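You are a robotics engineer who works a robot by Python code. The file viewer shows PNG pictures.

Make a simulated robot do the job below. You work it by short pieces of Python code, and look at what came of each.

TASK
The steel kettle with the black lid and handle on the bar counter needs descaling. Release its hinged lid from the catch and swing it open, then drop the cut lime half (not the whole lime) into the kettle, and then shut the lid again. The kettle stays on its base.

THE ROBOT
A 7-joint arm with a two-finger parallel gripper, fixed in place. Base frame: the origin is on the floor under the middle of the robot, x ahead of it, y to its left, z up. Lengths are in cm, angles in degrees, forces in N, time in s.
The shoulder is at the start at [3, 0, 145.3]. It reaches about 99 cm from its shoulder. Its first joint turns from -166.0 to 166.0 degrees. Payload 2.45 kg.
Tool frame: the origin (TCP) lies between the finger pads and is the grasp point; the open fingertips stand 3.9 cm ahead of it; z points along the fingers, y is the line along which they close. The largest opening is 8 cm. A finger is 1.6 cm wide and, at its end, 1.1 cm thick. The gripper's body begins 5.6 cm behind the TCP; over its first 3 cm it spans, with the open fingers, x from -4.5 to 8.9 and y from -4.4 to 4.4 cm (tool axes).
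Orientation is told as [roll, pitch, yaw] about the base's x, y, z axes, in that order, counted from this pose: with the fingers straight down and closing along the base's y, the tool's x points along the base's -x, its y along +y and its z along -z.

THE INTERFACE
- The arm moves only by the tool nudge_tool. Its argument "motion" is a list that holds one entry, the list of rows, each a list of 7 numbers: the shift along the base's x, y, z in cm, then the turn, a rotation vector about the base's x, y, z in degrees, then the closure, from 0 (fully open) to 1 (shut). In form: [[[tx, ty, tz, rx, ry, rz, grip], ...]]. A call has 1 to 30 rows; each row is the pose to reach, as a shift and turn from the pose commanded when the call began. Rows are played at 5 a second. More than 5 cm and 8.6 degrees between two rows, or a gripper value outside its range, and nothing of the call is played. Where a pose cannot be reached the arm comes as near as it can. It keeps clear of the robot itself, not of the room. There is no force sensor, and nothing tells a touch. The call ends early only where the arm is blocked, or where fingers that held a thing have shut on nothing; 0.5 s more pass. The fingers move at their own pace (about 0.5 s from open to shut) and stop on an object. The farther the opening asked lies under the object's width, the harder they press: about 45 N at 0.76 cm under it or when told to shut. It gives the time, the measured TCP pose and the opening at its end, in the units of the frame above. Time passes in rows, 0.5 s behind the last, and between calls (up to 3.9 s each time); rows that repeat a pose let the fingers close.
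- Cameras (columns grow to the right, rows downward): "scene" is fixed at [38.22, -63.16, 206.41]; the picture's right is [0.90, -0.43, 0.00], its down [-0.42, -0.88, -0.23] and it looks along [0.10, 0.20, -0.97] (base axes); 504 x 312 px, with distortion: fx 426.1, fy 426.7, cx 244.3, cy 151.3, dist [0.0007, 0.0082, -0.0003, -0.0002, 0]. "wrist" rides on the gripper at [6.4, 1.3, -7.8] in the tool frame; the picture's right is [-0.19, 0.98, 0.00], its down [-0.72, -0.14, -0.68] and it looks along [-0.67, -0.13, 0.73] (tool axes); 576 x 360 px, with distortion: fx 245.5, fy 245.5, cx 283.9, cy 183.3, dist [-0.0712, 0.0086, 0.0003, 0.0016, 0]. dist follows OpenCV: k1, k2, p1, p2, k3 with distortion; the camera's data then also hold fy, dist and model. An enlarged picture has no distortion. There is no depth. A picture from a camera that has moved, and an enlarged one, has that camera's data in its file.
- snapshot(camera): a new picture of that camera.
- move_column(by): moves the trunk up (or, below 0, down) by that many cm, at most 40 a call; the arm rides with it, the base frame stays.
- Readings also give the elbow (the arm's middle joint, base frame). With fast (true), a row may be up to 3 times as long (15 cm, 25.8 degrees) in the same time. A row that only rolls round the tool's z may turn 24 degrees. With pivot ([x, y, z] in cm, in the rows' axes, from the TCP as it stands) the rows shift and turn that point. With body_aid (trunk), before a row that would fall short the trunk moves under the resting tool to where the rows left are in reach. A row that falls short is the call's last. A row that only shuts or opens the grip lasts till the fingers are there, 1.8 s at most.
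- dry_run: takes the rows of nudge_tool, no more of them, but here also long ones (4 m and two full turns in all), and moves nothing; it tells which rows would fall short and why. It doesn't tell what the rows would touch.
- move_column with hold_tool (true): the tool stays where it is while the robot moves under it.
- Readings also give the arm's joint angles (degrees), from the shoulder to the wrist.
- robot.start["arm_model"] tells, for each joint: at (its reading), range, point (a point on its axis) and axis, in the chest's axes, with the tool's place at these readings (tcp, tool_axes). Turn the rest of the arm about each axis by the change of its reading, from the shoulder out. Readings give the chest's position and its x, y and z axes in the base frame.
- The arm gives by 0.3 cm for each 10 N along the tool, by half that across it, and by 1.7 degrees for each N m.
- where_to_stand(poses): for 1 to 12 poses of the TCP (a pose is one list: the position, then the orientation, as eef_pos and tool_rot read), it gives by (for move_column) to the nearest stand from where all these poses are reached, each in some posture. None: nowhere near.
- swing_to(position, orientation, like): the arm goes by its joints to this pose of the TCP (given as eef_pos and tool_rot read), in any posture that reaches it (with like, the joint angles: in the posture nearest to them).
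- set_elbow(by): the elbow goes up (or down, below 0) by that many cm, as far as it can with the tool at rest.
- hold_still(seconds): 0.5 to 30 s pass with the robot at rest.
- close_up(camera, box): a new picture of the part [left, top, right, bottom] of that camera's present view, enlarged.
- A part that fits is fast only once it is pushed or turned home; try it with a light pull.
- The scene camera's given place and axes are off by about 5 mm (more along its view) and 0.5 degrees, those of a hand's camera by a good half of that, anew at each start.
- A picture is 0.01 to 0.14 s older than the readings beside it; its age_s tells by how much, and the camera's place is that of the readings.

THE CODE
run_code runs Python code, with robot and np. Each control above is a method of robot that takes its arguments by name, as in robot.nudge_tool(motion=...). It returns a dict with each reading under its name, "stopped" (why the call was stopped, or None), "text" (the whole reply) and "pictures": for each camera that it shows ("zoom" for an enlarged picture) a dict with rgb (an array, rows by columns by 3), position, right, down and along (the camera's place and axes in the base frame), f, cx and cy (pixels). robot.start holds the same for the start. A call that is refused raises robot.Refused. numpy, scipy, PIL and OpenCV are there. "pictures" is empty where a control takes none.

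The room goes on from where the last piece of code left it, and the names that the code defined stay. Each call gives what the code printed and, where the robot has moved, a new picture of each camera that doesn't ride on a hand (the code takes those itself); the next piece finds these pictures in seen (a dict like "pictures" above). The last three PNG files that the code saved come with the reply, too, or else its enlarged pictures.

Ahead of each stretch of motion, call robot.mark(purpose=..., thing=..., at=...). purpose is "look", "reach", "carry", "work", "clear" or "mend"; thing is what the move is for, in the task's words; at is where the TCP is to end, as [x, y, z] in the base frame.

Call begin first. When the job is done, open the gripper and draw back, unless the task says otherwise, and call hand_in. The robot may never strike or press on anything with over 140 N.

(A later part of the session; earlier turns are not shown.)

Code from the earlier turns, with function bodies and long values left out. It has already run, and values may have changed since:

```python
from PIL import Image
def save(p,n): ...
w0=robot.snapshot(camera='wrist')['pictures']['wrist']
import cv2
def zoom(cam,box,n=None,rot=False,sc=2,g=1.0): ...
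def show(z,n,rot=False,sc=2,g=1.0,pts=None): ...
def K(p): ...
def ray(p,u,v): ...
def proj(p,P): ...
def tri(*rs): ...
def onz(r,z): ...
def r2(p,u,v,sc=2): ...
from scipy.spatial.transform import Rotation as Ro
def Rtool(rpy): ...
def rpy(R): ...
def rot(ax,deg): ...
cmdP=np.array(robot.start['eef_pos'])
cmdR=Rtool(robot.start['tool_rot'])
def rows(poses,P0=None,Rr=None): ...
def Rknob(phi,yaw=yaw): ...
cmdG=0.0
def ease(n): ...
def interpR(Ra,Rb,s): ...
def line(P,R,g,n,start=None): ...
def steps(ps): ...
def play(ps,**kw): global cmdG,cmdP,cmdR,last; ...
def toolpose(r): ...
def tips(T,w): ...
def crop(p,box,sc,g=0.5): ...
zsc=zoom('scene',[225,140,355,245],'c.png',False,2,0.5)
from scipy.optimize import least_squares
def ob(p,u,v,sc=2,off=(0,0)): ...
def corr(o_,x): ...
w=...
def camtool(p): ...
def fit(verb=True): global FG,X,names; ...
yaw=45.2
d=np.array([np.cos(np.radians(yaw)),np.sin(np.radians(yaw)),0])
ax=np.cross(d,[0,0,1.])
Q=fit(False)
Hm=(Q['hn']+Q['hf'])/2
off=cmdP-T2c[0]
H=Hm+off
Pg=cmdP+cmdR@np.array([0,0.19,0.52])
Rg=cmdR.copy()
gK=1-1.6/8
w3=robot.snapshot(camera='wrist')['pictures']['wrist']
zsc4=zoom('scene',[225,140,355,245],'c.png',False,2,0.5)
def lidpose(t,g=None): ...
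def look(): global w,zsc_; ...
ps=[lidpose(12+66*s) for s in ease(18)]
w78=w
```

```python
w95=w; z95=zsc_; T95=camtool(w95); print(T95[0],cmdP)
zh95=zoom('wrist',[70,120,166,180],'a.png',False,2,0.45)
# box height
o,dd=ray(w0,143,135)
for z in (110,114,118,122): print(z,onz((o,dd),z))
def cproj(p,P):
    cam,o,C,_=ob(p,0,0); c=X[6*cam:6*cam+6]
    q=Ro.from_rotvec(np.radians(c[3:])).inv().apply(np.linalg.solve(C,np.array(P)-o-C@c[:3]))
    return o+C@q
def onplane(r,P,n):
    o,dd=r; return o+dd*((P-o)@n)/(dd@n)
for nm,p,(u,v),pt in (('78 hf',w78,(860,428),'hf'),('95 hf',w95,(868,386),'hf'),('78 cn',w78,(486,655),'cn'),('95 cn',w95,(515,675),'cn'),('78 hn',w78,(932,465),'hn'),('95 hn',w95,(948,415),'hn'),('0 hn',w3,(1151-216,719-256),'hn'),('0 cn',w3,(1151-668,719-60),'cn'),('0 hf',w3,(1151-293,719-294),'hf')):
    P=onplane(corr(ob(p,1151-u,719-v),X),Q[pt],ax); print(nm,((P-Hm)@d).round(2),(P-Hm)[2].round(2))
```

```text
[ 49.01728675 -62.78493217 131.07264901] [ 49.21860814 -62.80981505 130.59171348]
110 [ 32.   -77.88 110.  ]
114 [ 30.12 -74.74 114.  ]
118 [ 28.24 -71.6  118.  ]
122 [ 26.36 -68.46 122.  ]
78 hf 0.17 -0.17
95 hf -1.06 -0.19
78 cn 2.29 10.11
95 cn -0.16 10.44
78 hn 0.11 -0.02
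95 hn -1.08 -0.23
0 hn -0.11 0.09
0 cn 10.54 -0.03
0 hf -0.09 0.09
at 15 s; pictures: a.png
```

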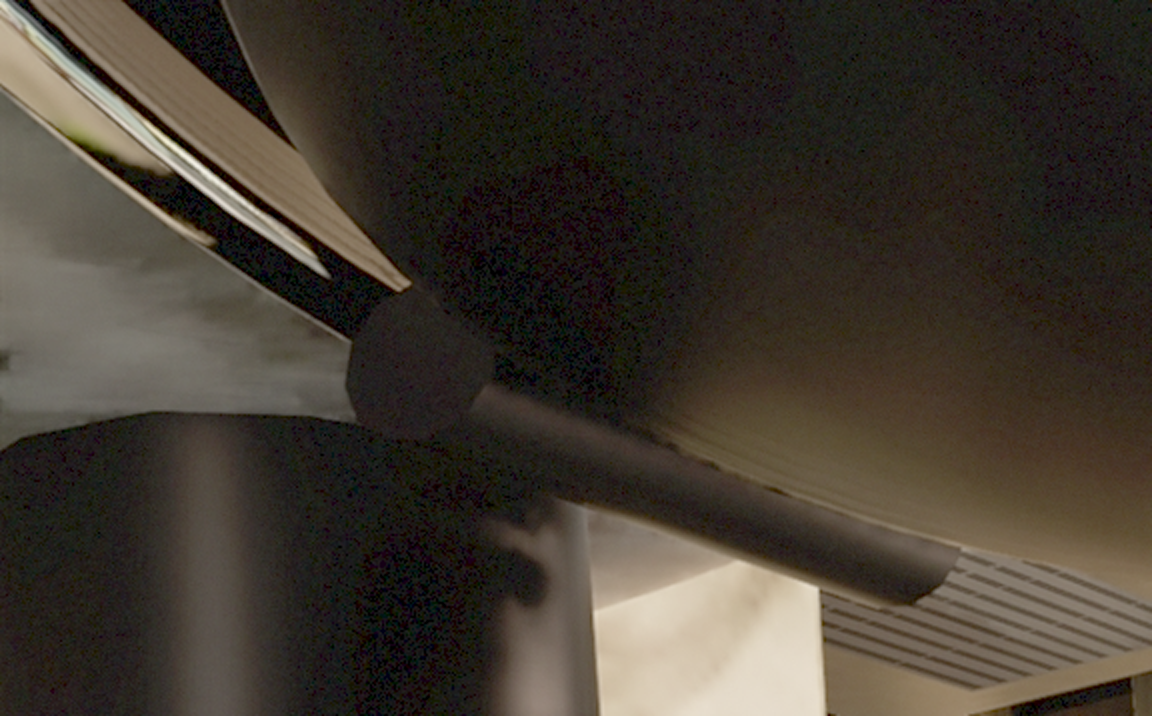

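```python
robot.mark(purpose='mend',thing='kettle lid',at=lidpose(81.5)[0].round(1).tolist())
play([lidpose(95-13.5*s) for s in ease(7)]); look()
```

```text
time_s: 17.3
eef_pos: [50.63, -61.51, 131.44]
tool_rot: [83.7, -4.6, -79.3]
width: 2.37
joint angles: [88.2, 80.2, 48.3, 59.5, 47.7, 53.3, -35.8]
elbow: [7.16, -40.31, 150.01]
joints allow a turn about the tool's z of: [210.0, -180.0]
trunk travel left (down, up): [-48.2, 5.8]
chest position: [0.05, 0.03, 145.25]
chest axes: [[1.0, 0.0, -0.0005], [0.0, 1.0, -0.0001], [0.0005, 0.0001, 1.0]]
cmd [ 50.48 -61.54 131.33] [ 83.1  -5.  -79.5] err [0.15 0.03 0.11] [ 0.52 -0.48  0.23]
at 17 s; pictures: scene, a.png, c.png
```

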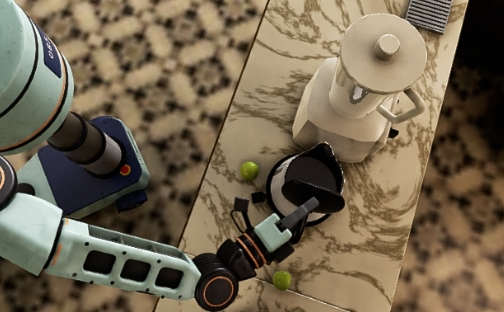

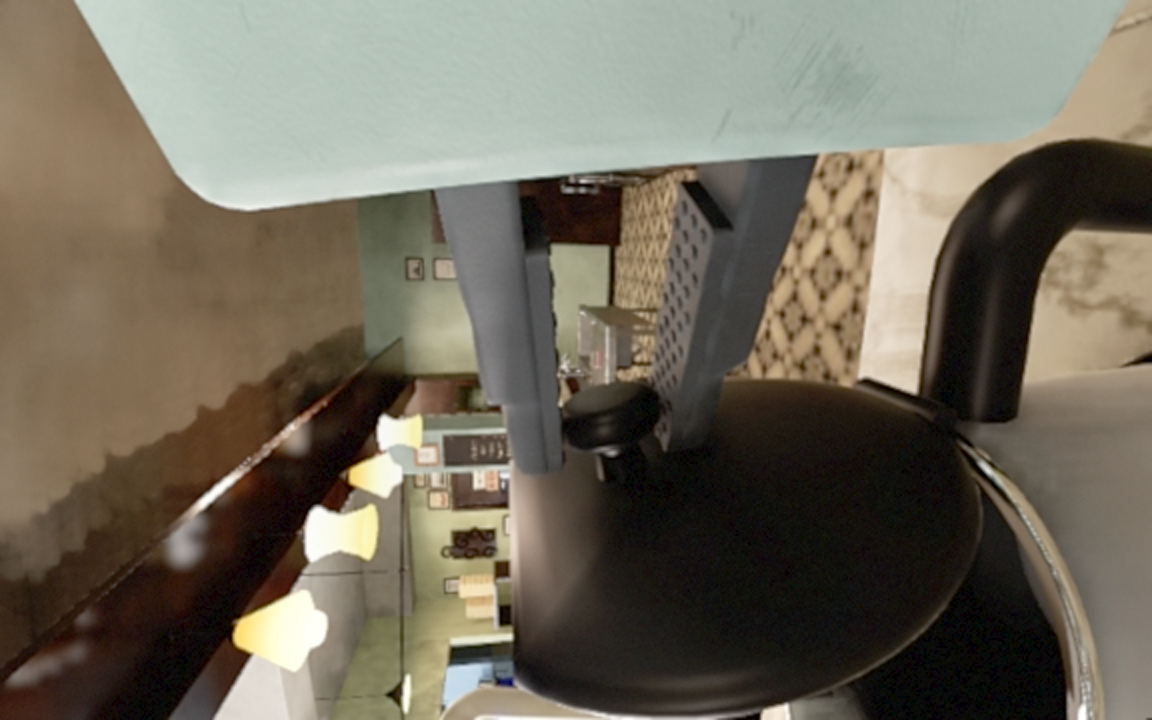

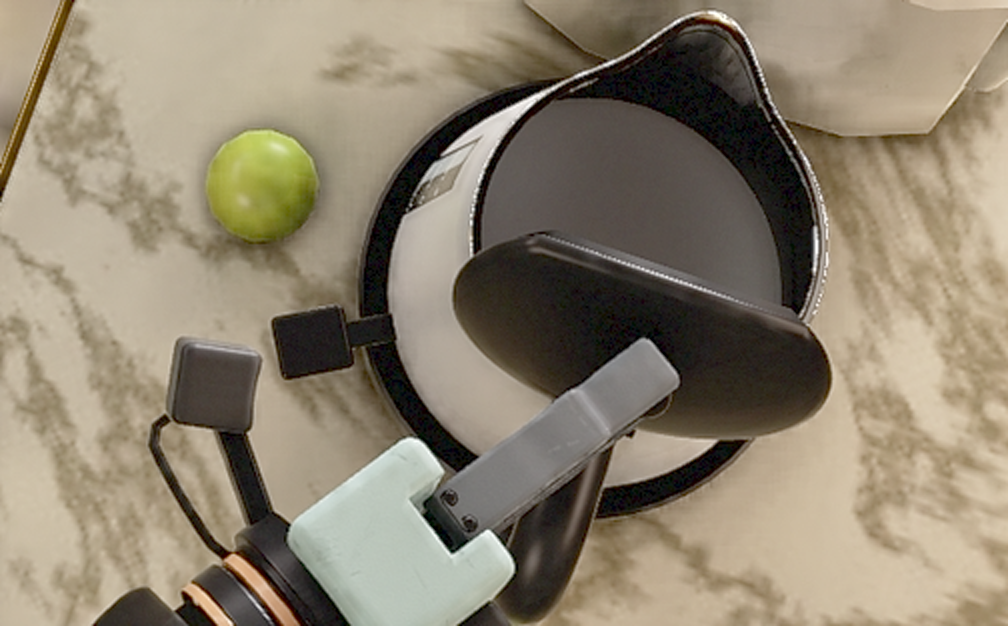

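```python
w81=w; T81=camtool(w81); T3=camtool(w3); T78=camtool(w78)
zh81=zoom('wrist',[70,120,166,180],'a.png',False,2,0.45)
def rel(p,T,u,v,pt,flip=True):
    if flip: u,v=1151-u,719-v
    P=onplane(corr(ob(p,u,v),X),Q[pt],ax); return np.array([(P-T[0])@d,(P-T[0])[2]]),np.array([(P-Hm)@d,(P-Hm)[2]])
for nm,a_ in (('hn',rel(w81,T81,948,417,'hn')),('hf',rel(w81,T81,868,388,'hf')),('cn',rel(w81,T81,515,675,'cn'))): print(nm,a_)
print('cmd rel H',(cmdP-H)@d,(cmdP-H)[2],'meas',(T81[0]-Hm)@d,(T81[0]-Hm)[2], Ro.from_matrix(T81[1]@T3[1].T).as_rotvec(degrees=True)@ax)
for nm,p,uv in (('0',zsc4,(712,-3)),('81',zsc_,(710,11)),('95',z95,(708,15))): print(nm,onz(corr(ob(p,*uv),X),123.5))
```

```text
hn (array([ 1.00890722, -8.05547125]), array([-0.90726371, -0.11816898]))
hf (array([ 1.06512515, -8.07381177]), array([-0.85104578, -0.13650949]))
cn (array([4.0547722 , 2.05620868]), array([2.13860128, 9.99351095]))
cmd rel H -2.2236293349052474 7.909830352519407 meas -1.916170928284386 7.937302272834842 82.21454838015823
0 [ 61.98 -50.53 123.5 ]
81 [ 61.68 -50.93 123.5 ]
95 [ 61.55 -51.02 123.5 ]
at 17 s; pictures: a.png
```

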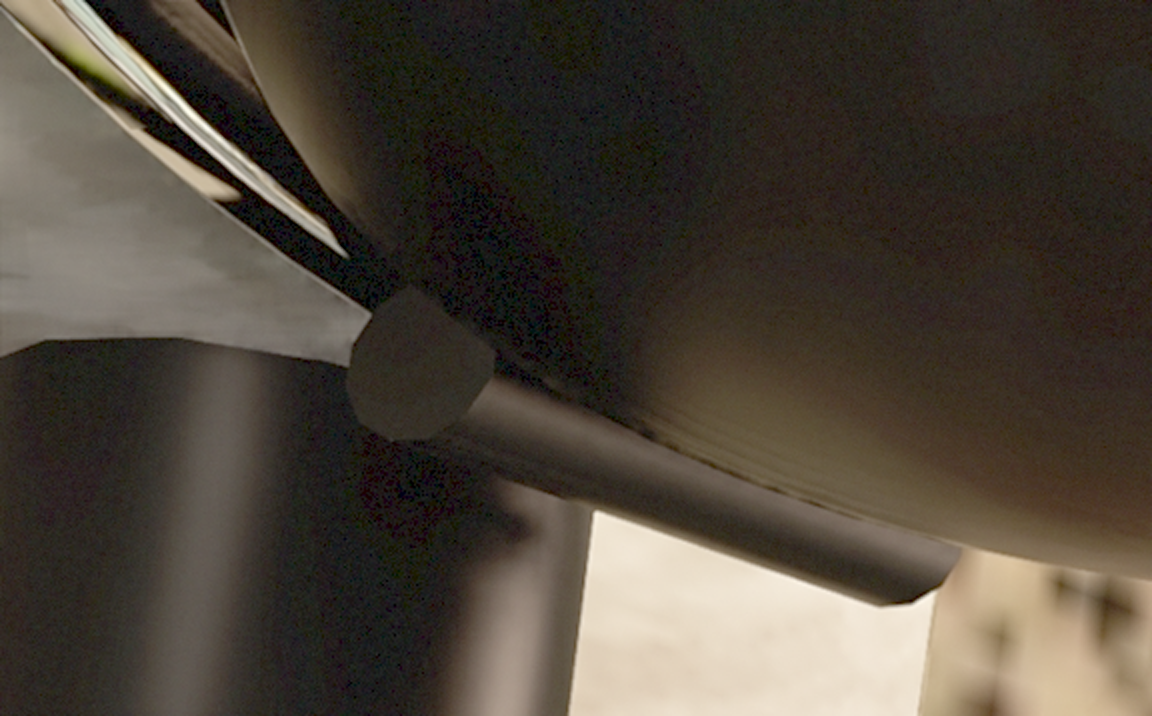

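```python
Hn=cmdP+0.98*d+np.array([0,0,-8.06]); Pa,Ra=cmdP.copy(),cmdR.copy()
def pp(s,g=gK): return (Hn+s*(1.05*d+np.array([0,0,0.1]))+rot(ax,7*s)@(Pa-Hn),rot(ax,7*s)@Ra,g)
robot.mark(purpose='mend',thing='kettle lid',at=pp(1)[0].round(1).tolist())
play([pp(s) for s in ease(5)]); look()
Image.open('c.png').save('b.png')
```

```text
time_s: 19.1
eef_pos: [50.51, -61.43, 131.19]
tool_rot: [88.7, -1.3, -80.1]
width: 2.37
joint angles: [88.8, 82.9, 50.4, 58.6, 49.9, 55.2, -35.8]
elbow: [6.91, -40.54, 147.83]
joints allow a turn about the tool's z of: [210.0, -180.0]
trunk travel left (down, up): [-48.2, 5.8]
chest position: [0.07, -0.05, 145.26]
chest axes: [[1.0, 0.0, -0.0003], [0.0, 1.0, 0.0003], [0.0003, -0.0003, 1.0]]
cmd [ 50.53 -61.49 131.25] [ 88.9  -1.  -79.8] err [-0.02  0.06 -0.06] [-0.3   0.13 -0.32]
at 19 s; pictures: scene, a.png, c.png, b.png
```

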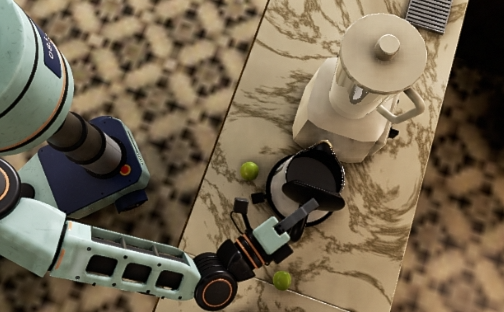

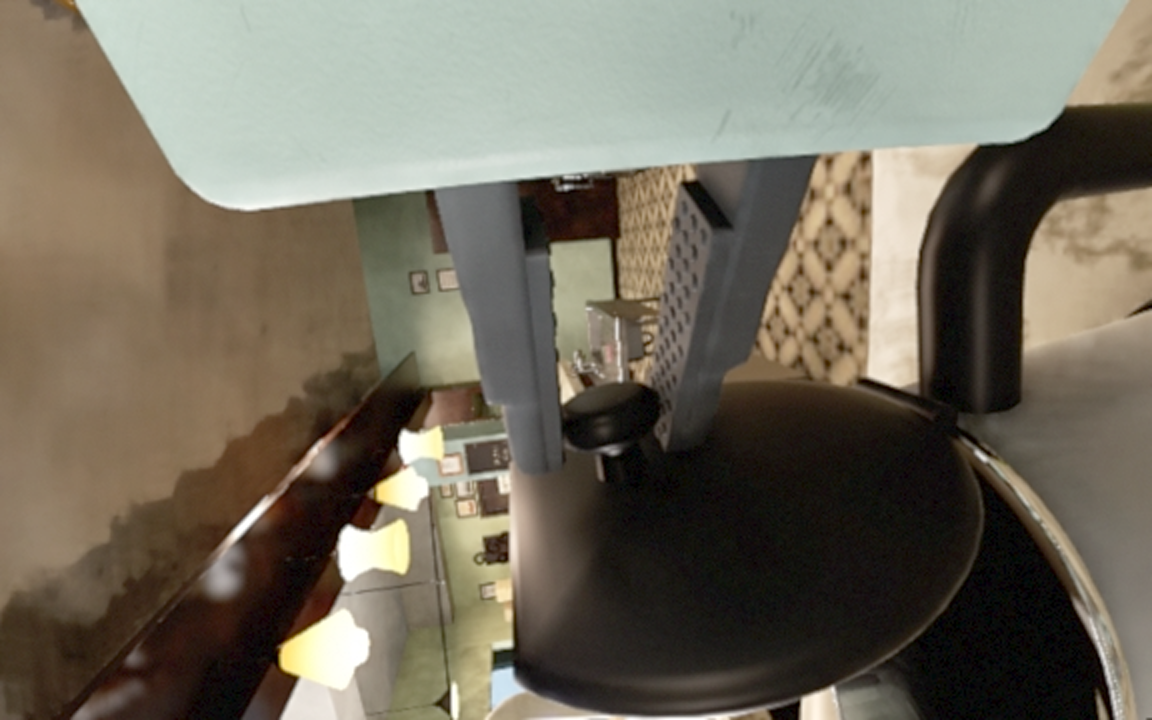

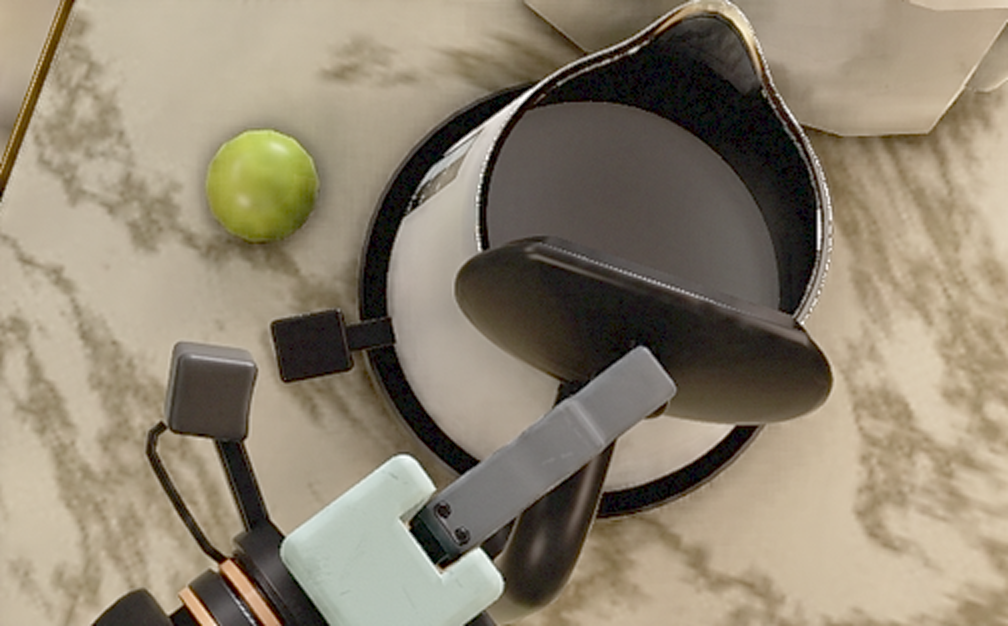

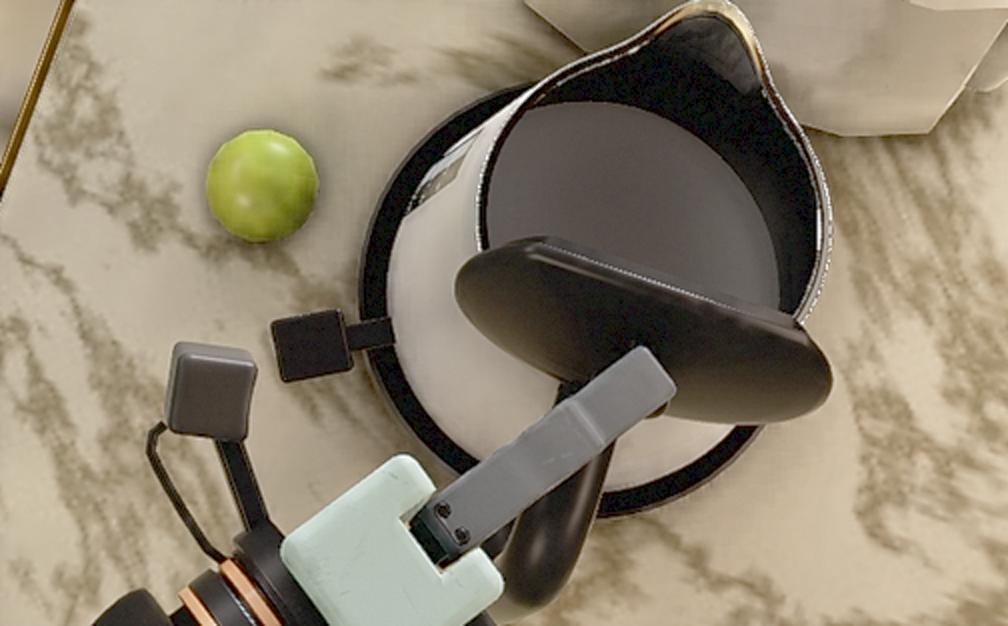

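```python
zlev=zsc_
Pa,Ra=cmdP.copy(),cmdR.copy(); Pb=Pa-Ra[:,2]*3.5
robot.mark(purpose='clear',thing='kettle lid',at=Pb.round(1).tolist())
g1=1-2.9/8
play([(Pa,Ra,g1)]+line(Pb,Ra,1-4.2/8,5,start=(Pa,Ra,g1))); look()
```

```text
time_s: 21.2
eef_pos: [46.96, -62.03, 131.34]
tool_rot: [88.7, -1.3, -80.2]
width: 4.05
joint angles: [92.4, 81.9, 49.9, 61.5, 49.6, 56.8, -36.4]
elbow: [4.39, -40.7, 148.7]
joints allow a turn about the tool's z of: [210.0, -180.0]
trunk travel left (down, up): [-48.2, 5.8]
chest position: [0.06, -0.03, 145.26]
chest axes: [[1.0, 0.0001, -0.0003], [-0.0001, 1.0, 0.0002], [0.0003, -0.0002, 1.0]]
cmd [ 47.09 -62.11 131.32] [ 88.9  -1.  -79.8] err [-0.13  0.08  0.02] [-0.3   0.14 -0.42]
at 21 s; pictures: scene, a.png, c.png
```

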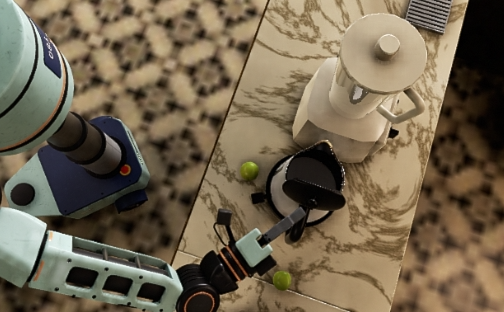

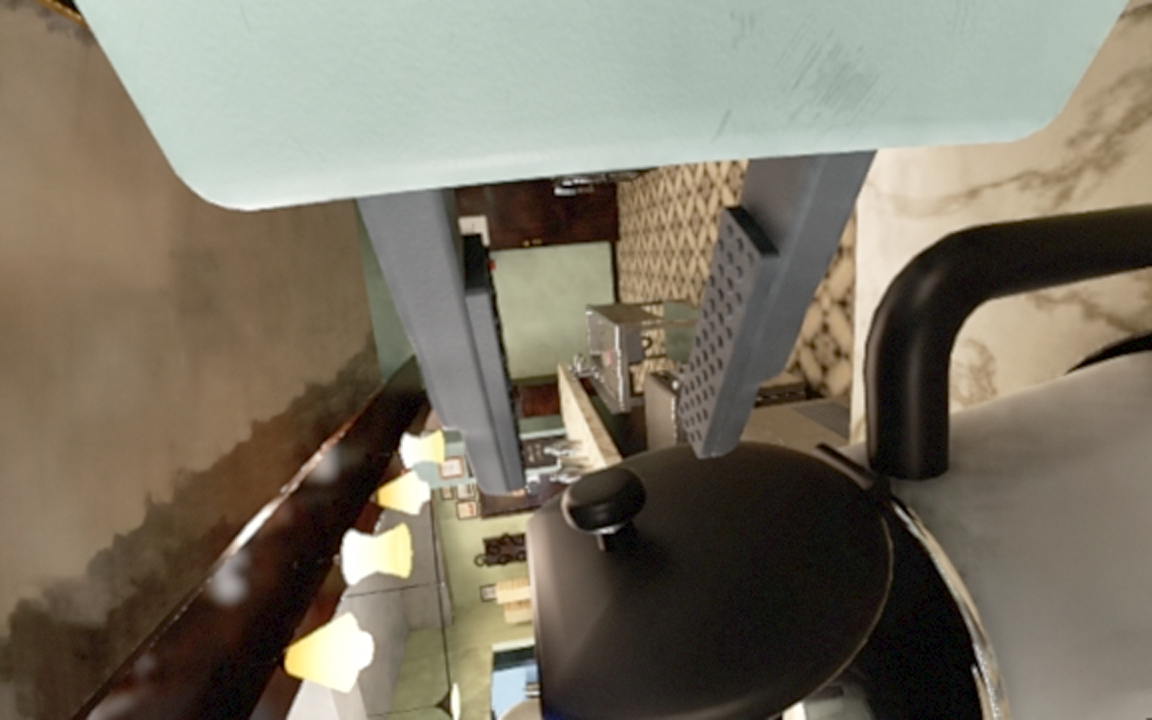

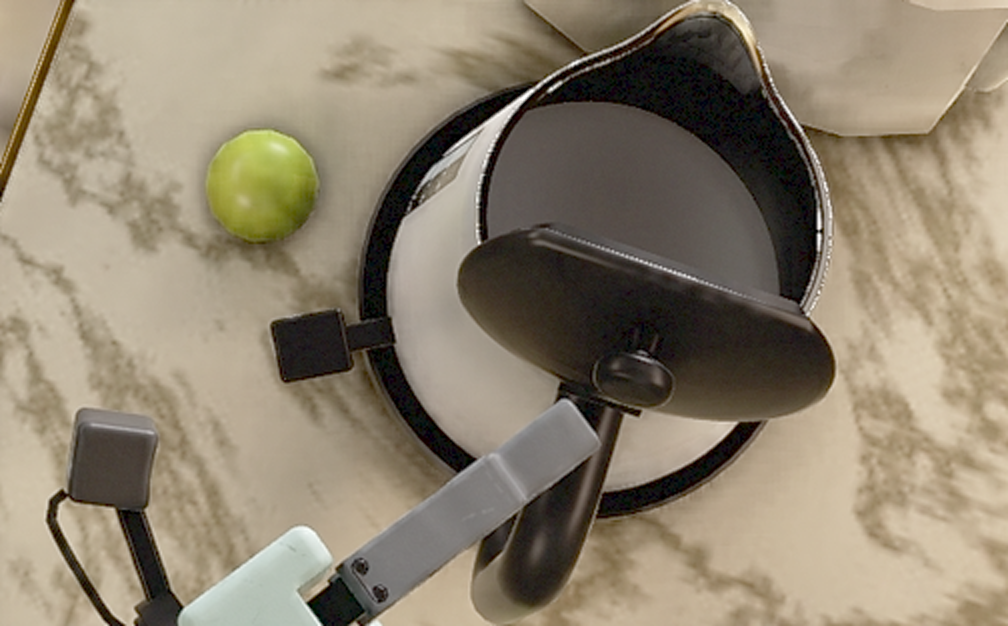

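```python
zopen=zsc_; wopen=w; Popen,Ropen=Pa.copy(),Ra.copy()
zz=zoom('scene',[225,140,355,245]); print('creep',np.abs(cv2.GaussianBlur(zz['rgb'].astype(float)-zopen['rgb'],(5,5),0)).max())
up=np.array([0,0,1.])
def L(a,b,c): return H+a*d+b*ax+c*up
def toL(P): q=np.asarray(P)-H; return np.stack([q@d,q@ax,q@up],-1)
def box(x,y,z,n=5): return np.array([[a,b,c] for a in np.linspace(*x,n) for b in np.linspace(*y,n) for c in np.linspace(*z,n)])
def handpts(g):
    wd=8*(1-g); tz=3.9-0.31*(8-wd)
    cyl=np.array([[5.2*np.cos(t),5.2*np.sin(t),z] for t in np.linspace(0,6.28,16) for z in np.arange(-26,-12,2.)])
    return {'f':np.vstack([box((-.8,.8),(s*wd/2,s*(wd/2+1.3)),(-5.6,tz)) for s in(1,-1)]),'body':np.vstack([box((-3.6,3.6),(-4.6,4.6),(-11,-5.6)),box((-6.5,-3),(-2,2),(-13,-8)),box((4.5,8.9),(-.5,3.2),(-11,-6)),cyl])}
def clear(P,R,g,lid=77):
    out={}
    for k,pts in handpts(g).items():
        q=toL(P+pts@R.T); r=np.hypot(q[:,0]-6.1,q[:,1]); z=q[:,2]
        rw=5.9+1.4*np.clip(-z/19,0,1); dk=np.hypot(np.abs(r-rw),np.maximum(z,0))
        t=np.radians(lid); u=q[:,0]*np.cos(t)+z*np.sin(t); n=-q[:,0]*np.sin(t)+z*np.cos(t)
        dl=np.hypot(np.maximum(np.maximum(np.hypot(u-6.1,q[:,1])-5.8,u-10.4),0),np.maximum(np.abs(n-.1)-.7,0))
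        dn=np.hypot(np.maximum(np.hypot(u-7.5,q[:,1])-1.2,0),np.maximum(np.abs(n-1.7)-1,0))
        dh=np.linalg.norm(np.maximum(np.abs(q-[-3.7,0,-8.5])-[3.9,1.2,8.3],0),axis=1)
        ds=np.linalg.norm(np.maximum(np.abs(q-toL(Q['sw']+off))-[1.8,1.8,.6],0),axis=1)
        Pw=P+pts@R.T; db=np.hypot(np.maximum(np.hypot(Pw[:,0]-73.5,Pw[:,1]+43.8)-7.5,0),np.maximum(Pw[:,2]-141,0))
        for nm,v in (('kettle',dk),('lid',dl),('knob',dn),('handle',dh),('switch',ds),('blender',db)): out[k+'-'+nm]=v.min()
    return out
def chk(ps,lid=77):
    cs=[clear(*p,lid=lid) for p in ps]
    print({k:(round(float(min(c[k] for c in cs)),1),int(np.argmin([c[k] for c in cs]))) for k in cs[0] if min(c[k] for c in cs)<6})
from math import comb
def bez(ctrl,R,g,n,rs=(0,1),gs=(0,1)):
    ctrl=np.array([cmdP]+list(ctrl)); m=len(ctrl)-1; t=np.linspace(0,1,400)
    B=sum(comb(m,i)*((1-t)**(m-i)*t**i)[:,None]*ctrl[i] for i in range(m+1))
    s=np.r_[0,np.cumsum(np.linalg.norm(np.diff(B,axis=0),axis=1))]; s/=s[-1]
    return [(np.array([np.interp(e,s,B[:,j]) for j in range(3)]),interpR(cmdR,R,np.clip((e-rs[0])/(rs[1]-rs[0]),0,1)),cmdG+(g-cmdG)*np.clip((e-gs[0])/(gs[1]-gs[0]),0,1)) for e in ease(n)]
Rl=Rknob(80,yaw); lime=np.array([47.2,-46.3,101.7])+off
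Plpre=lime-Rl[:,2]*10
print(toL(cmdP),toL(Plpre))
ps=bez([L(-6,-11,8),L(5.5,-19,6),Plpre],Rl,1-6.4/8,22); print(steps(ps)); chk(ps); print(robot.dry_run(motion=[rows(ps)])['text'])
```

```text
creep 2.1015625
[-5.0148246  -2.8125316   7.89836539] [  6.55758651 -15.58474927 -12.00170295]
(np.float64(2.1671147175591083), np.float64(6.207649803871768))
{'f-kettle': (5.3, 0), 'f-lid': (2.5, 6), 'f-knob': (2.2, 0), 'f-handle': (4.6, 2), 'f-switch': (3.2, 21), 'body-kettle': (4.5, 21)}
every row is in reach
at 21 s; pictures: scene, 075_zoom.png
```

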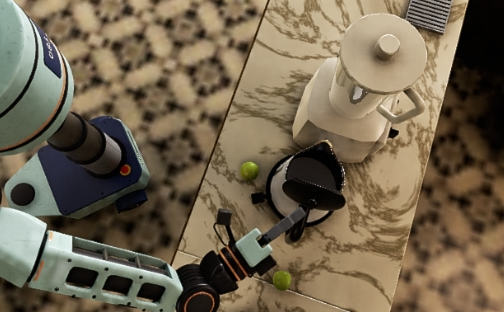

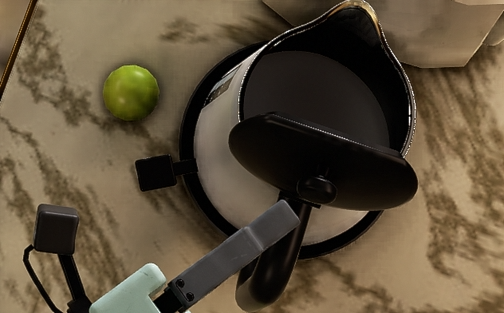

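```python
ps=bez([L(-7,-11,8),L(5.5,-19,6),Plpre],Rl,1-6.4/8,20); print(steps(ps)); chk(ps)
robot.mark(purpose='reach',thing='cut lime half',at=(lime-Rl[:,2]*3.3).round(1).tolist())
play(ps)
w5=robot.snapshot(camera='wrist')['pictures']['wrist']; show(w5,'a.png',False,2,0.8); T5c=camtool(w5)
zl5=zoom('wrist',[205,40,365,140],'b.png',False,2,0.8)
zs5=zoom('scene',[225,140,355,245],'c.png',False,2,0.5)
```

```text
(np.float64(2.393979281385809), np.float64(6.824453549163096))
{'f-kettle': (5.3, 0), 'f-lid': (2.6, 0), 'f-knob': (2.3, 0), 'f-handle': (4.6, 1), 'f-switch': (3.2, 19), 'body-kettle': (4.5, 19)}
time_s: 25.7
eef_pos: [46.17, -44.93, 111.58]
tool_rot: [-0.1, -10.0, -44.7]
width: 6.27
joint angles: [41.5, 59.9, -6.7, 91.4, 17.3, 19.7, -15.5]
elbow: [30.55, -24.72, 162.32]
joints allow a turn about the tool's z of: [220.0, -220.0]
trunk travel left (down, up): [-48.2, 5.8]
chest position: [0.06, -0.03, 145.26]
chest axes: [[1.0, 0.0001, -0.0003], [-0.0001, 1.0, 0.0002], [0.0003, -0.0002, 1.0]]
cmd [ 46.18 -44.9  111.42] [ -0.  -10.  -44.8] err [-0.01 -0.03  0.16] [-0.07  0.07  0.08]
at 26 s; pictures: scene, a.png, b.png, c.png
```

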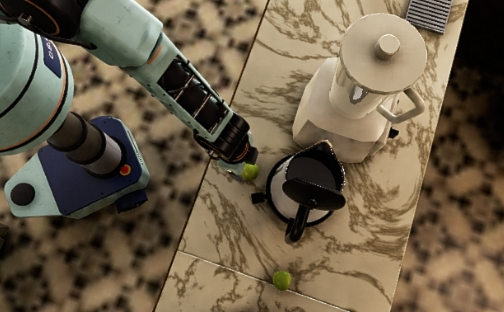

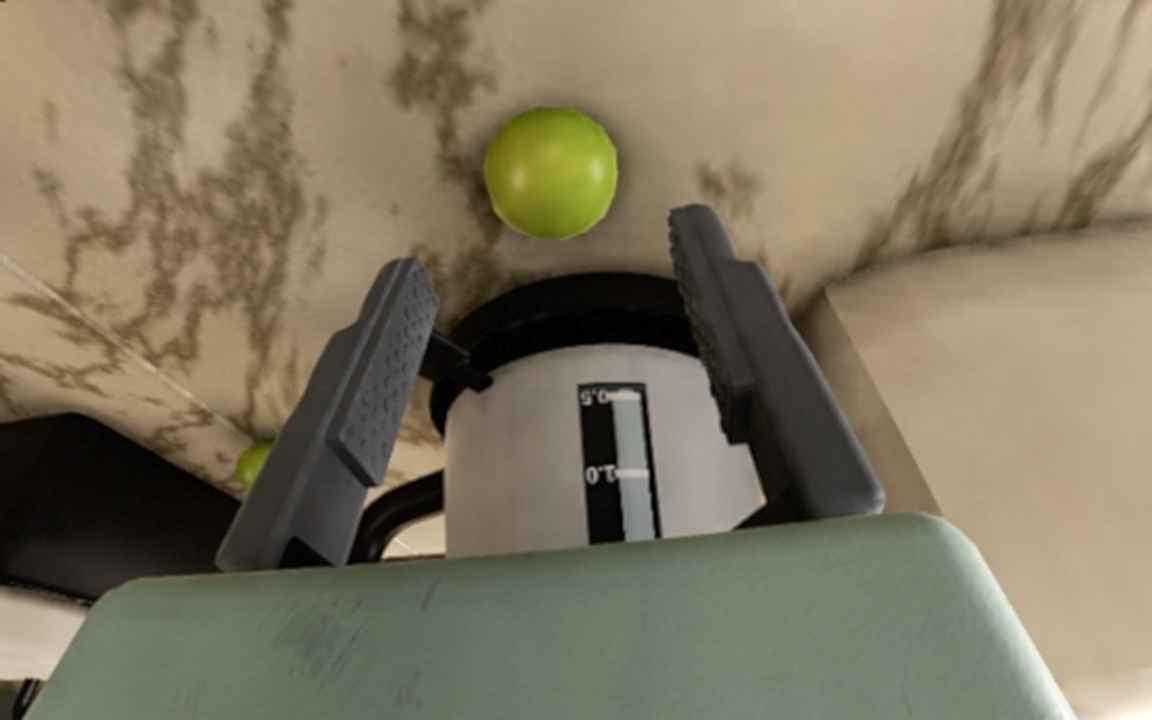

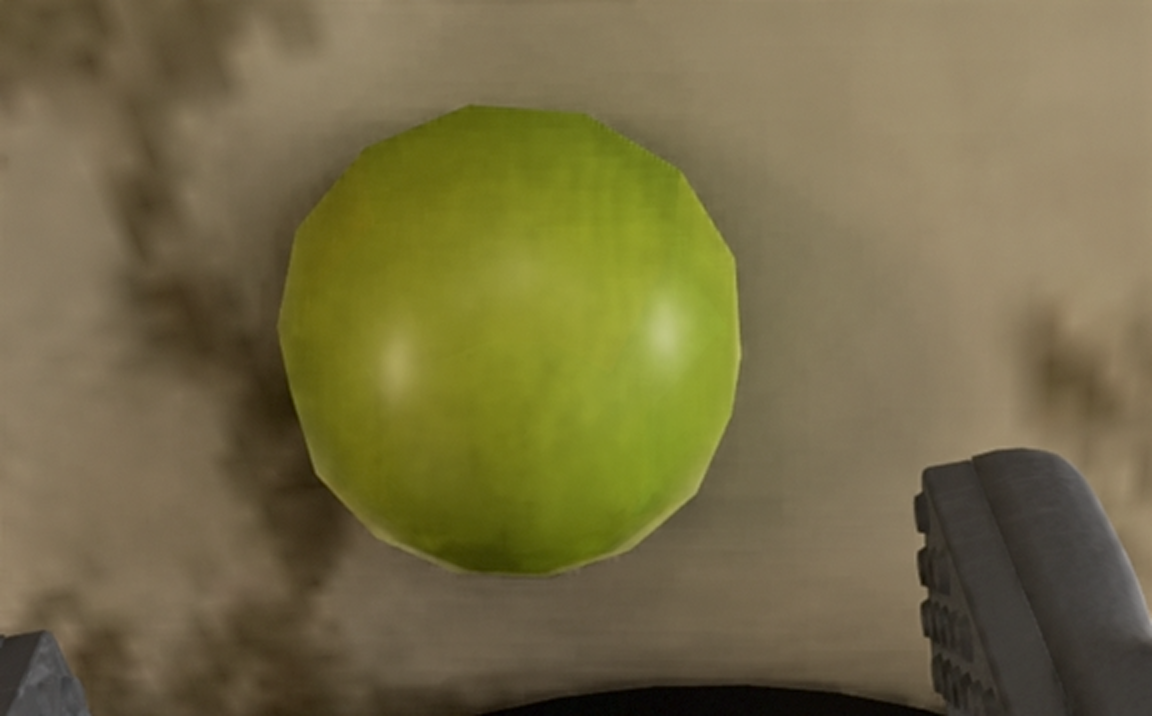

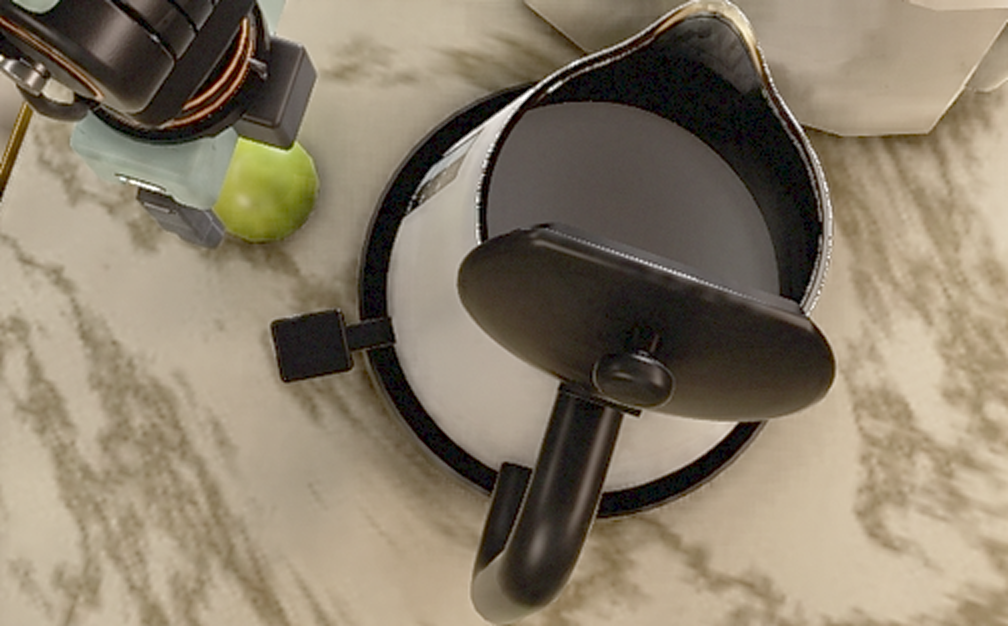

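```python
zo=zoom('wrist',[85,200,181,260],'a.png',True,2,0.7)
def projN(p,Ps):
    cam,o,C,_=ob(p,0,0); c=X[6*cam:6*cam+6]
    q=Ro.from_rotvec(np.radians(c[3:])).inv().apply(np.linalg.solve(C,(np.array(Ps)-o-C@c[:3]).T).T)
    return cv2.projectPoints(q.reshape(-1,1,3),np.zeros(3),np.zeros(3),K(p),np.array(p.get('dist',np.zeros(5)),float))[0][:,0]
gx,gy=np.meshgrid(np.arange(34,58,.1),np.arange(-60,-38,.1))
def ortho(p,z,dx=0,dy=0):
    uv=projN(p,np.c_[gx.ravel()+dx,gy.ravel()+dy,np.full(gx.size,z)]).reshape(*gx.shape,2).astype(np.float32)
    return cv2.remap(p['rgb'],uv[...,0],uv[...,1],cv2.INTER_LINEAR)
def hp(im):
    g=np.log(im.astype(np.float32).mean(2)+10); return cv2.GaussianBlur(g,(0,0),1.5)-cv2.GaussianBlur(g,(0,0),7)
A=ortho(zsc,101.6); B=ortho(w5,101.6)
def okm(im): 
    im=im.astype(int); return (im[...,0]>70)&(im[...,0]>im[...,1]+4)&(im[...,0]>im[...,2]+15)
m=okm(A)&okm(B)&(np.hypot(gx-56.8,gy+56.4)>10)&(np.hypot(gx-47.2,gy+46.3)>3.2)
m=cv2.erode(cv2.morphologyEx(m.astype(np.uint8),cv2.MORPH_CLOSE,np.ones((5,5))),np.ones((19,19)))>0
Image.fromarray(cv2.resize(np.hstack([A,B,B*m[...,None]]),None,fx=2,fy=2)).save('b.png')
from scipy.optimize import minimize
hA=hp(A)
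f=lambda x:-np.corrcoef(hA[m],hp(ortho(w5,*x))[m])[0,1]
s=minimize(f,[101.6,0,0],method='Nelder-Mead',options=dict(initial_simplex=[[101.6,0,0],[101.2,0,0],[101.6,.2,0],[101.6,0,.2]],xatol=.01,fatol=1e-4)); print(s.x,s.fun)
zc=s.x[0]
vs=[(278,328),(295,232),(364,148),(470,104),(586,113),(680,171),(734,258),(741,354)]
Pv=np.array([onplane(corr(ob(zl5,*v),X),np.array([0,0,zc]),up) for v in vs])
cf=least_squares(lambda c:np.hypot(Pv[1:-1,0]-c[0],Pv[1:-1,1]-c[1])-c[2],[47,-46,2.3]); print(cf.x,cf.fun.round(3))
Lc=np.array([*cf.x[:2],zc])
for v in [(278,328),(315,472),(380,541),(460,573),(550,574),(625,552),(696,493),(741,354)]:
    o,dd=corr(ob(zl5,*v),X); print(np.linalg.norm(np.cross(Lc-o,dd)).round(2),end=' ')
print('\nlime base centre in tool',T5c[1].T@(Lc-T5c[0]),T5c[0],cmdP)
```

```text
[ 1.01889669e+02  5.45544365e-02 -1.78078142e-01] -0.9723470639384367
[ 47.38058886 -46.32591141   2.43470464] [ 0.    -0.001  0.001  0.003 -0.004  0.002]
2.41 2.47 2.47 2.42 2.39 2.45 2.49 2.41 
lime base centre in tool [-0.29076343 -0.08496038  9.93512129] [ 45.99971841 -44.85461281 111.6224423 ] [ 46.17671865 -44.89798644 111.41782538]
at 26 s; pictures: a.png, b.png
```

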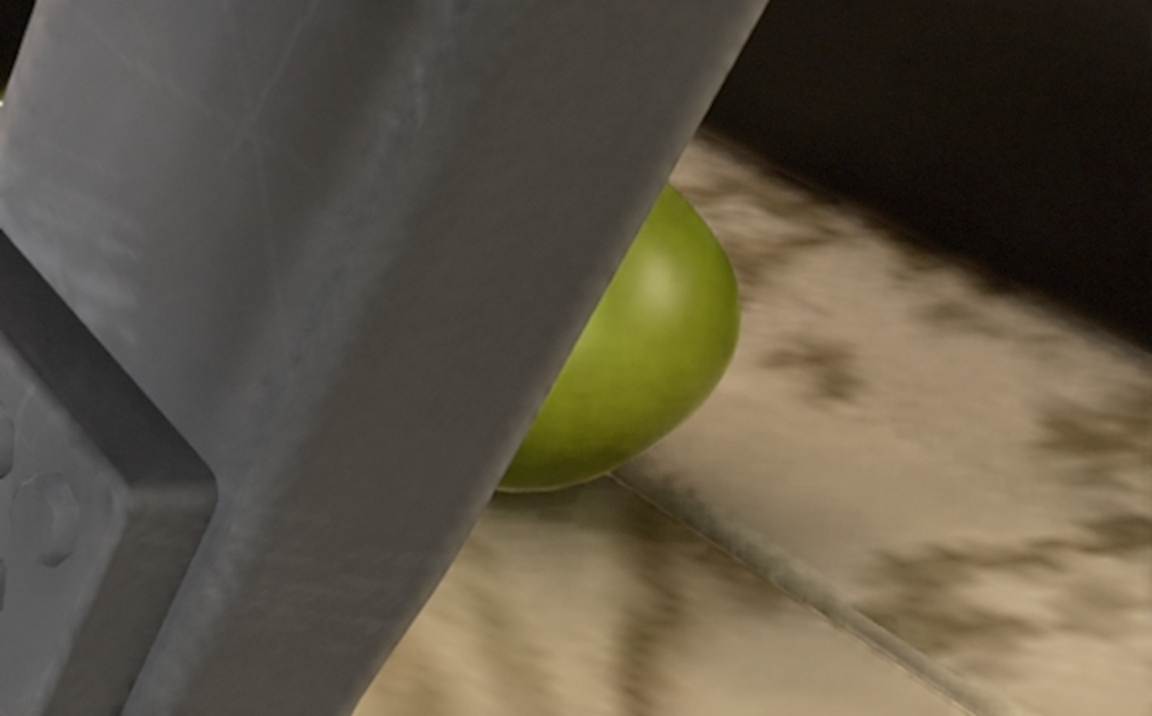

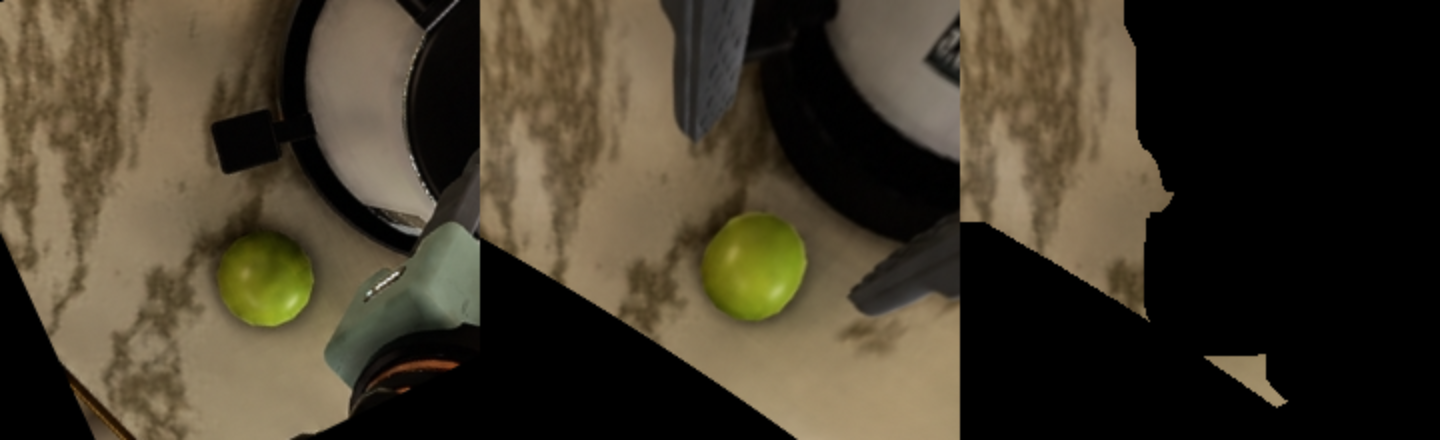

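```python
Lcmd=cmdP+(Lc-T5c[0]); Rl=cmdR.copy()
robot.mark(purpose='reach',thing='cut lime half',at=(Lcmd-Rl[:,2]*3.3).round(1).tolist())
ps=line(Lcmd-Rl[:,2]*3.75,Rl,1-5.7/8,7); chk(ps)
play(ps)
w6=robot.snapshot(camera='wrist')['pictures']['wrist']; show(w6,'a.png',False,2,0.8); T6c=camtool(w6)
zl6=zoom('wrist',[180,65,380,190],'b.png',False,2,0.8)
```

```text
{'f-kettle': (5.8, 6), 'f-switch': (1.9, 5), 'body-kettle': (2.6, 6), 'body-switch': (5.0, 6)}
time_s: 27.6
eef_pos: [47.03, -45.91, 105.36]
tool_rot: [-0.1, -10.0, -44.7]
width: 5.66
joint angles: [42.2, 68.3, -6.1, 84.0, 17.4, 18.7, -15.3]
elbow: [31.87, -26.51, 156.55]
joints allow a turn about the tool's z of: [220.0, -220.0]
trunk travel left (down, up): [-48.2, 5.8]
chest position: [0.07, -0.02, 145.26]
chest axes: [[1.0, 0.0001, -0.0003], [-0.0001, 1.0, 0.0002], [0.0003, -0.0002, 1.0]]
cmd [ 47.1  -45.91 105.38] [ -0.  -10.  -44.8] err [-0.07  0.   -0.02] [-0.07  0.07  0.08]
at 28 s; pictures: scene, a.png, b.png
```

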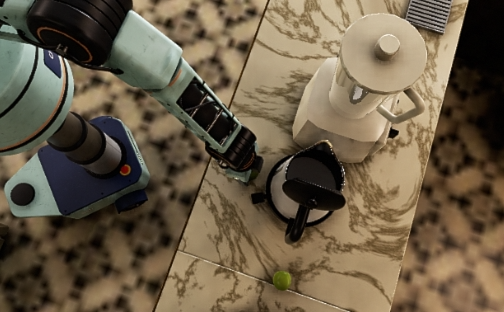

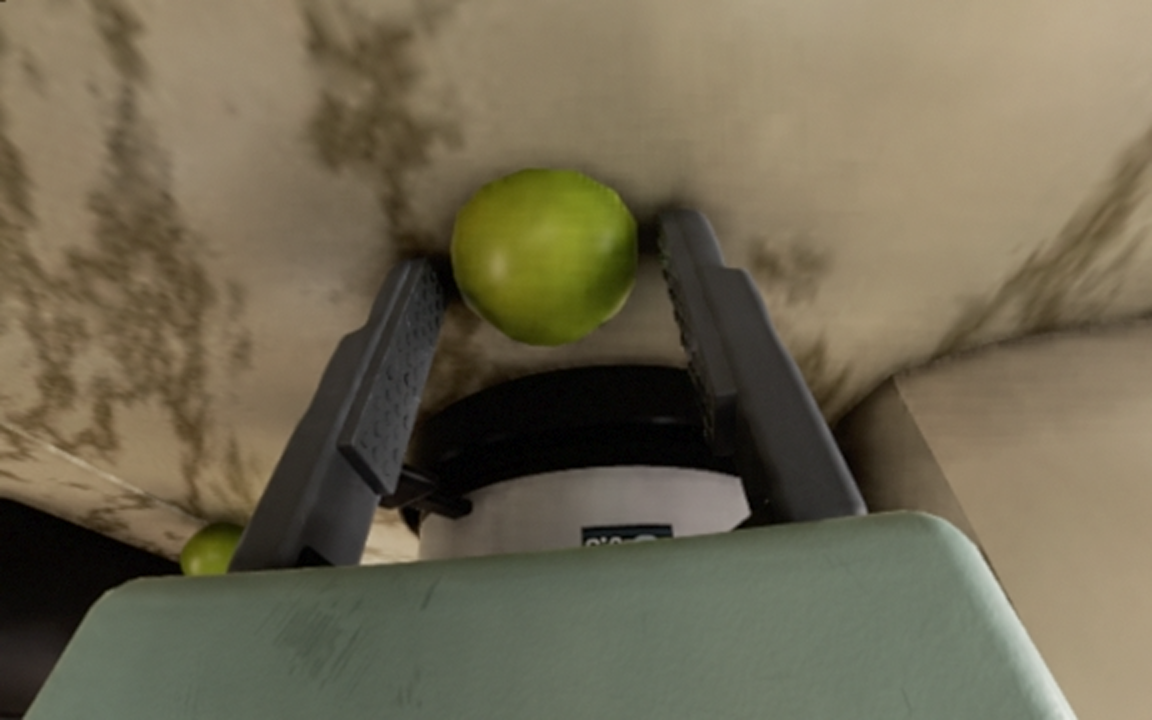

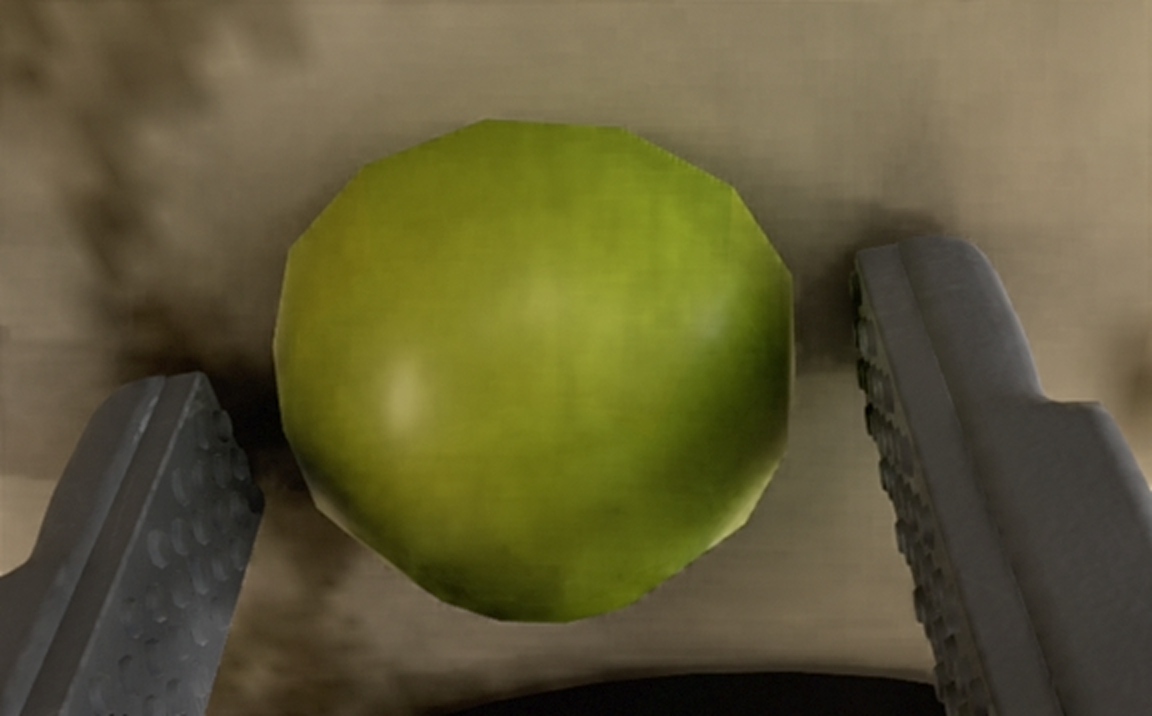

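```python
v6=[(288,250),(364,164),(485,118),(622,126),(732,185),(792,275)]
def relray(p,T,v,Pc):
    o,dd=corr(ob(p,*v),X); return o-T[0]+Pc,dd
Ps=[]
for a_,b_ in zip(vs[1:-1],v6):
    P,e_=tri(relray(zl5,T5c,a_,Plpre),relray(zl6,T6c,b_,cmdP)); Ps.append(P); print(P,e_)
Ps=np.array(Ps)
for z in (101.4,101.6,101.8):
  for p,T,V,Pc in ((zl5,T5c,vs[1:-1],Plpre),(zl6,T6c,v6,cmdP)):
    Pv=np.array([onplane(relray(p,T,v,Pc),np.array([0,0,z]),up) for v in V])
    print(z,least_squares(lambda c:np.hypot(Pv[:,0]-c[0],Pv[:,1]-c[1])-c[2],[47,-46,2.3]).x.round(3))
print(Lcmd,'tip low',cmdP+cmdR@[.75,0,3.19])
```

```text
[ 45.07 -46.46 101.86] [0.02, 0.02]
[ 45.25 -45.4  101.82] [0.02, 0.02]
[ 45.88 -44.53 101.78] [0.03, 0.03]
[ 46.9  -44.08 101.57] [0.02, 0.02]
[ 48.01 -44.03 101.53] [0.01, 0.01]
[ 48.93 -44.35 101.73] [0.0, 0.0]
101.4 [ 47.655 -46.511   2.477]
101.4 [ 47.679 -46.605   2.541]
101.6 [ 47.587 -46.411   2.447]
101.6 [ 47.589 -46.467   2.493]
101.8 [ 47.518 -46.312   2.418]
101.8 [ 47.499 -46.328   2.445]
[ 47.5575891  -46.36928505 101.68505219] tip low [ 46.96449526 -45.78031739 102.1063084 ]
at 28 s; pictures: none, as the robot has not moved
```

```python
Plg=cmdP+np.array([0.05,-0.05,-0.4]); gL=1-4.3/8
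robot.mark(purpose='reach',thing='cut lime half',at=Plg.round(1).tolist())
play(line(Plg,Rl,1-5.1/8,3)+[(Plg,Rl,gL)])
w7=robot.snapshot(camera='wrist')['pictures']['wrist']; show(w7,'a.png',False,2,0.8)
# plan the carry
Rd=rot(ax,-12)@Rknob(62,yaw)
Ld=L(7.2,0,-1.8); Pd=Ld-Rd[:,2]*3.3
def spline(pts,R,g,n,rs=(0,1),gs=(0,1)):
    from scipy.interpolate import CubicSpline
    pts=np.array([cmdP]+list(pts)); u=np.r_[0,np.cumsum(np.linalg.norm(np.diff(pts,axis=0),axis=1)**.5)]
    B=CubicSpline(u,pts,bc_type='natural')(np.linspace(0,u[-1],500))
    s=np.r_[0,np.cumsum(np.linalg.norm(np.diff(B,axis=0),axis=1))]; s/=s[-1]
    return [(np.array([np.interp(e,s,B[:,j]) for j in range(3)]),interpR(cmdR,R,np.clip((e-rs[0])/(rs[1]-rs[0]),0,1)),cmdG+(g-cmdG)*np.clip((e-gs[0])/(gs[1]-gs[0]),0,1)) for e in ease(n)]
print(toL(cmdP),toL(Pd))
ps=spline([L(6.8,-15,-8),L(8,-12.5,4.5),L(8.7,-6,7.2),Pd],Rd,gL,24,rs=(.2,.85)); print(steps(ps)); chk([(P,R,1-4.8/8) for P,R,g in ps]); chk([(Pd,Rd,1-5.7/8)])
for P,R,g in ps: print(toL(P+R[:,2]*3.3).round(1),end=' ')
print(robot.dry_run(motion=[rows(ps)])['text'])
```

```text
time_s: 28.7
eef_pos: [47.08, -46.01, 105.08]
tool_rot: [-0.1, -10.0, -44.7]
width: 4.59
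joint angles: [42.3, 68.9, -6.0, 83.4, 17.4, 18.6, -15.3]
elbow: [31.84, -26.94, 156.43]
joints allow a turn about the tool's z of: [220.0, -220.0]
trunk travel left (down, up): [-48.2, 5.8]
chest position: [0.07, -0.02, 145.26]
chest axes: [[1.0, 0.0001, -0.0003], [-0.0001, 1.0, 0.0001], [0.0003, -0.0001, 1.0]]
cmd [ 47.15 -45.96 104.98] [ -0.  -10.  -44.8] err [-0.07 -0.05  0.1 ] [-0.07  0.07  0.08]
[  6.48635781 -14.14866709 -18.44144706] [ 7.80579792 -1.54925616  1.05005513]
(np.float64(2.422487467872403), np.float64(2.0726767553003485))
{'f-kettle': (0.2, 21), 'f-lid': (2.6, 16), 'f-knob': (4.4, 18), 'f-handle': (3.4, 23), 'f-switch': (1.7, 3), 'body-kettle': (2.6, 0), 'body-lid': (2.0, 20), 'body-knob': (3.5, 23), 'body-switch': (4.8, 0), 'body-blender': (6.0, 23)}
{'f-kettle': (0.2, 0), 'f-lid': (2.5, 0), 'f-knob': (4.2, 0), 'f-handle': (2.9, 0), 'body-kettle': (4.6, 0), 'body-lid': (2.0, 0), 'body-knob': (3.5, 0), 'body-blender': (6.0, 0)}
[  6.5 -13.6 -21.5] [  6.5 -13.7 -20.9] [  6.5 -13.8 -20. ] [  6.5 -13.9 -18.8] [  6.6 -14.1 -17.4] [  6.6 -14.2 -15.7] [  6.7 -14.3 -13.7] [  6.7 -14.3 -11.6] [  6.8 -14.3  -9.4] [  6.9 -14.1  -7.1] [  7.1 -13.7  -4.7] [  7.2 -13.2  -2.3] [  7.4 -12.2   0. ] [  7.7 -10.8   2. ] [ 7.9 -8.9  3.5] [ 8.1 -6.8  4.4] [ 8.1 -4.7  4.3] [ 8.  -3.   3.4] [ 7.8 -1.9  2.1] [ 7.6 -1.2  0.8] [ 7.4 -0.7 -0.3] [ 7.3 -0.3 -1.1] [ 7.2 -0.1 -1.6] [ 7.2 -0.  -1.8] every row is in reach
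at 29 s; pictures: scene, a.png
```

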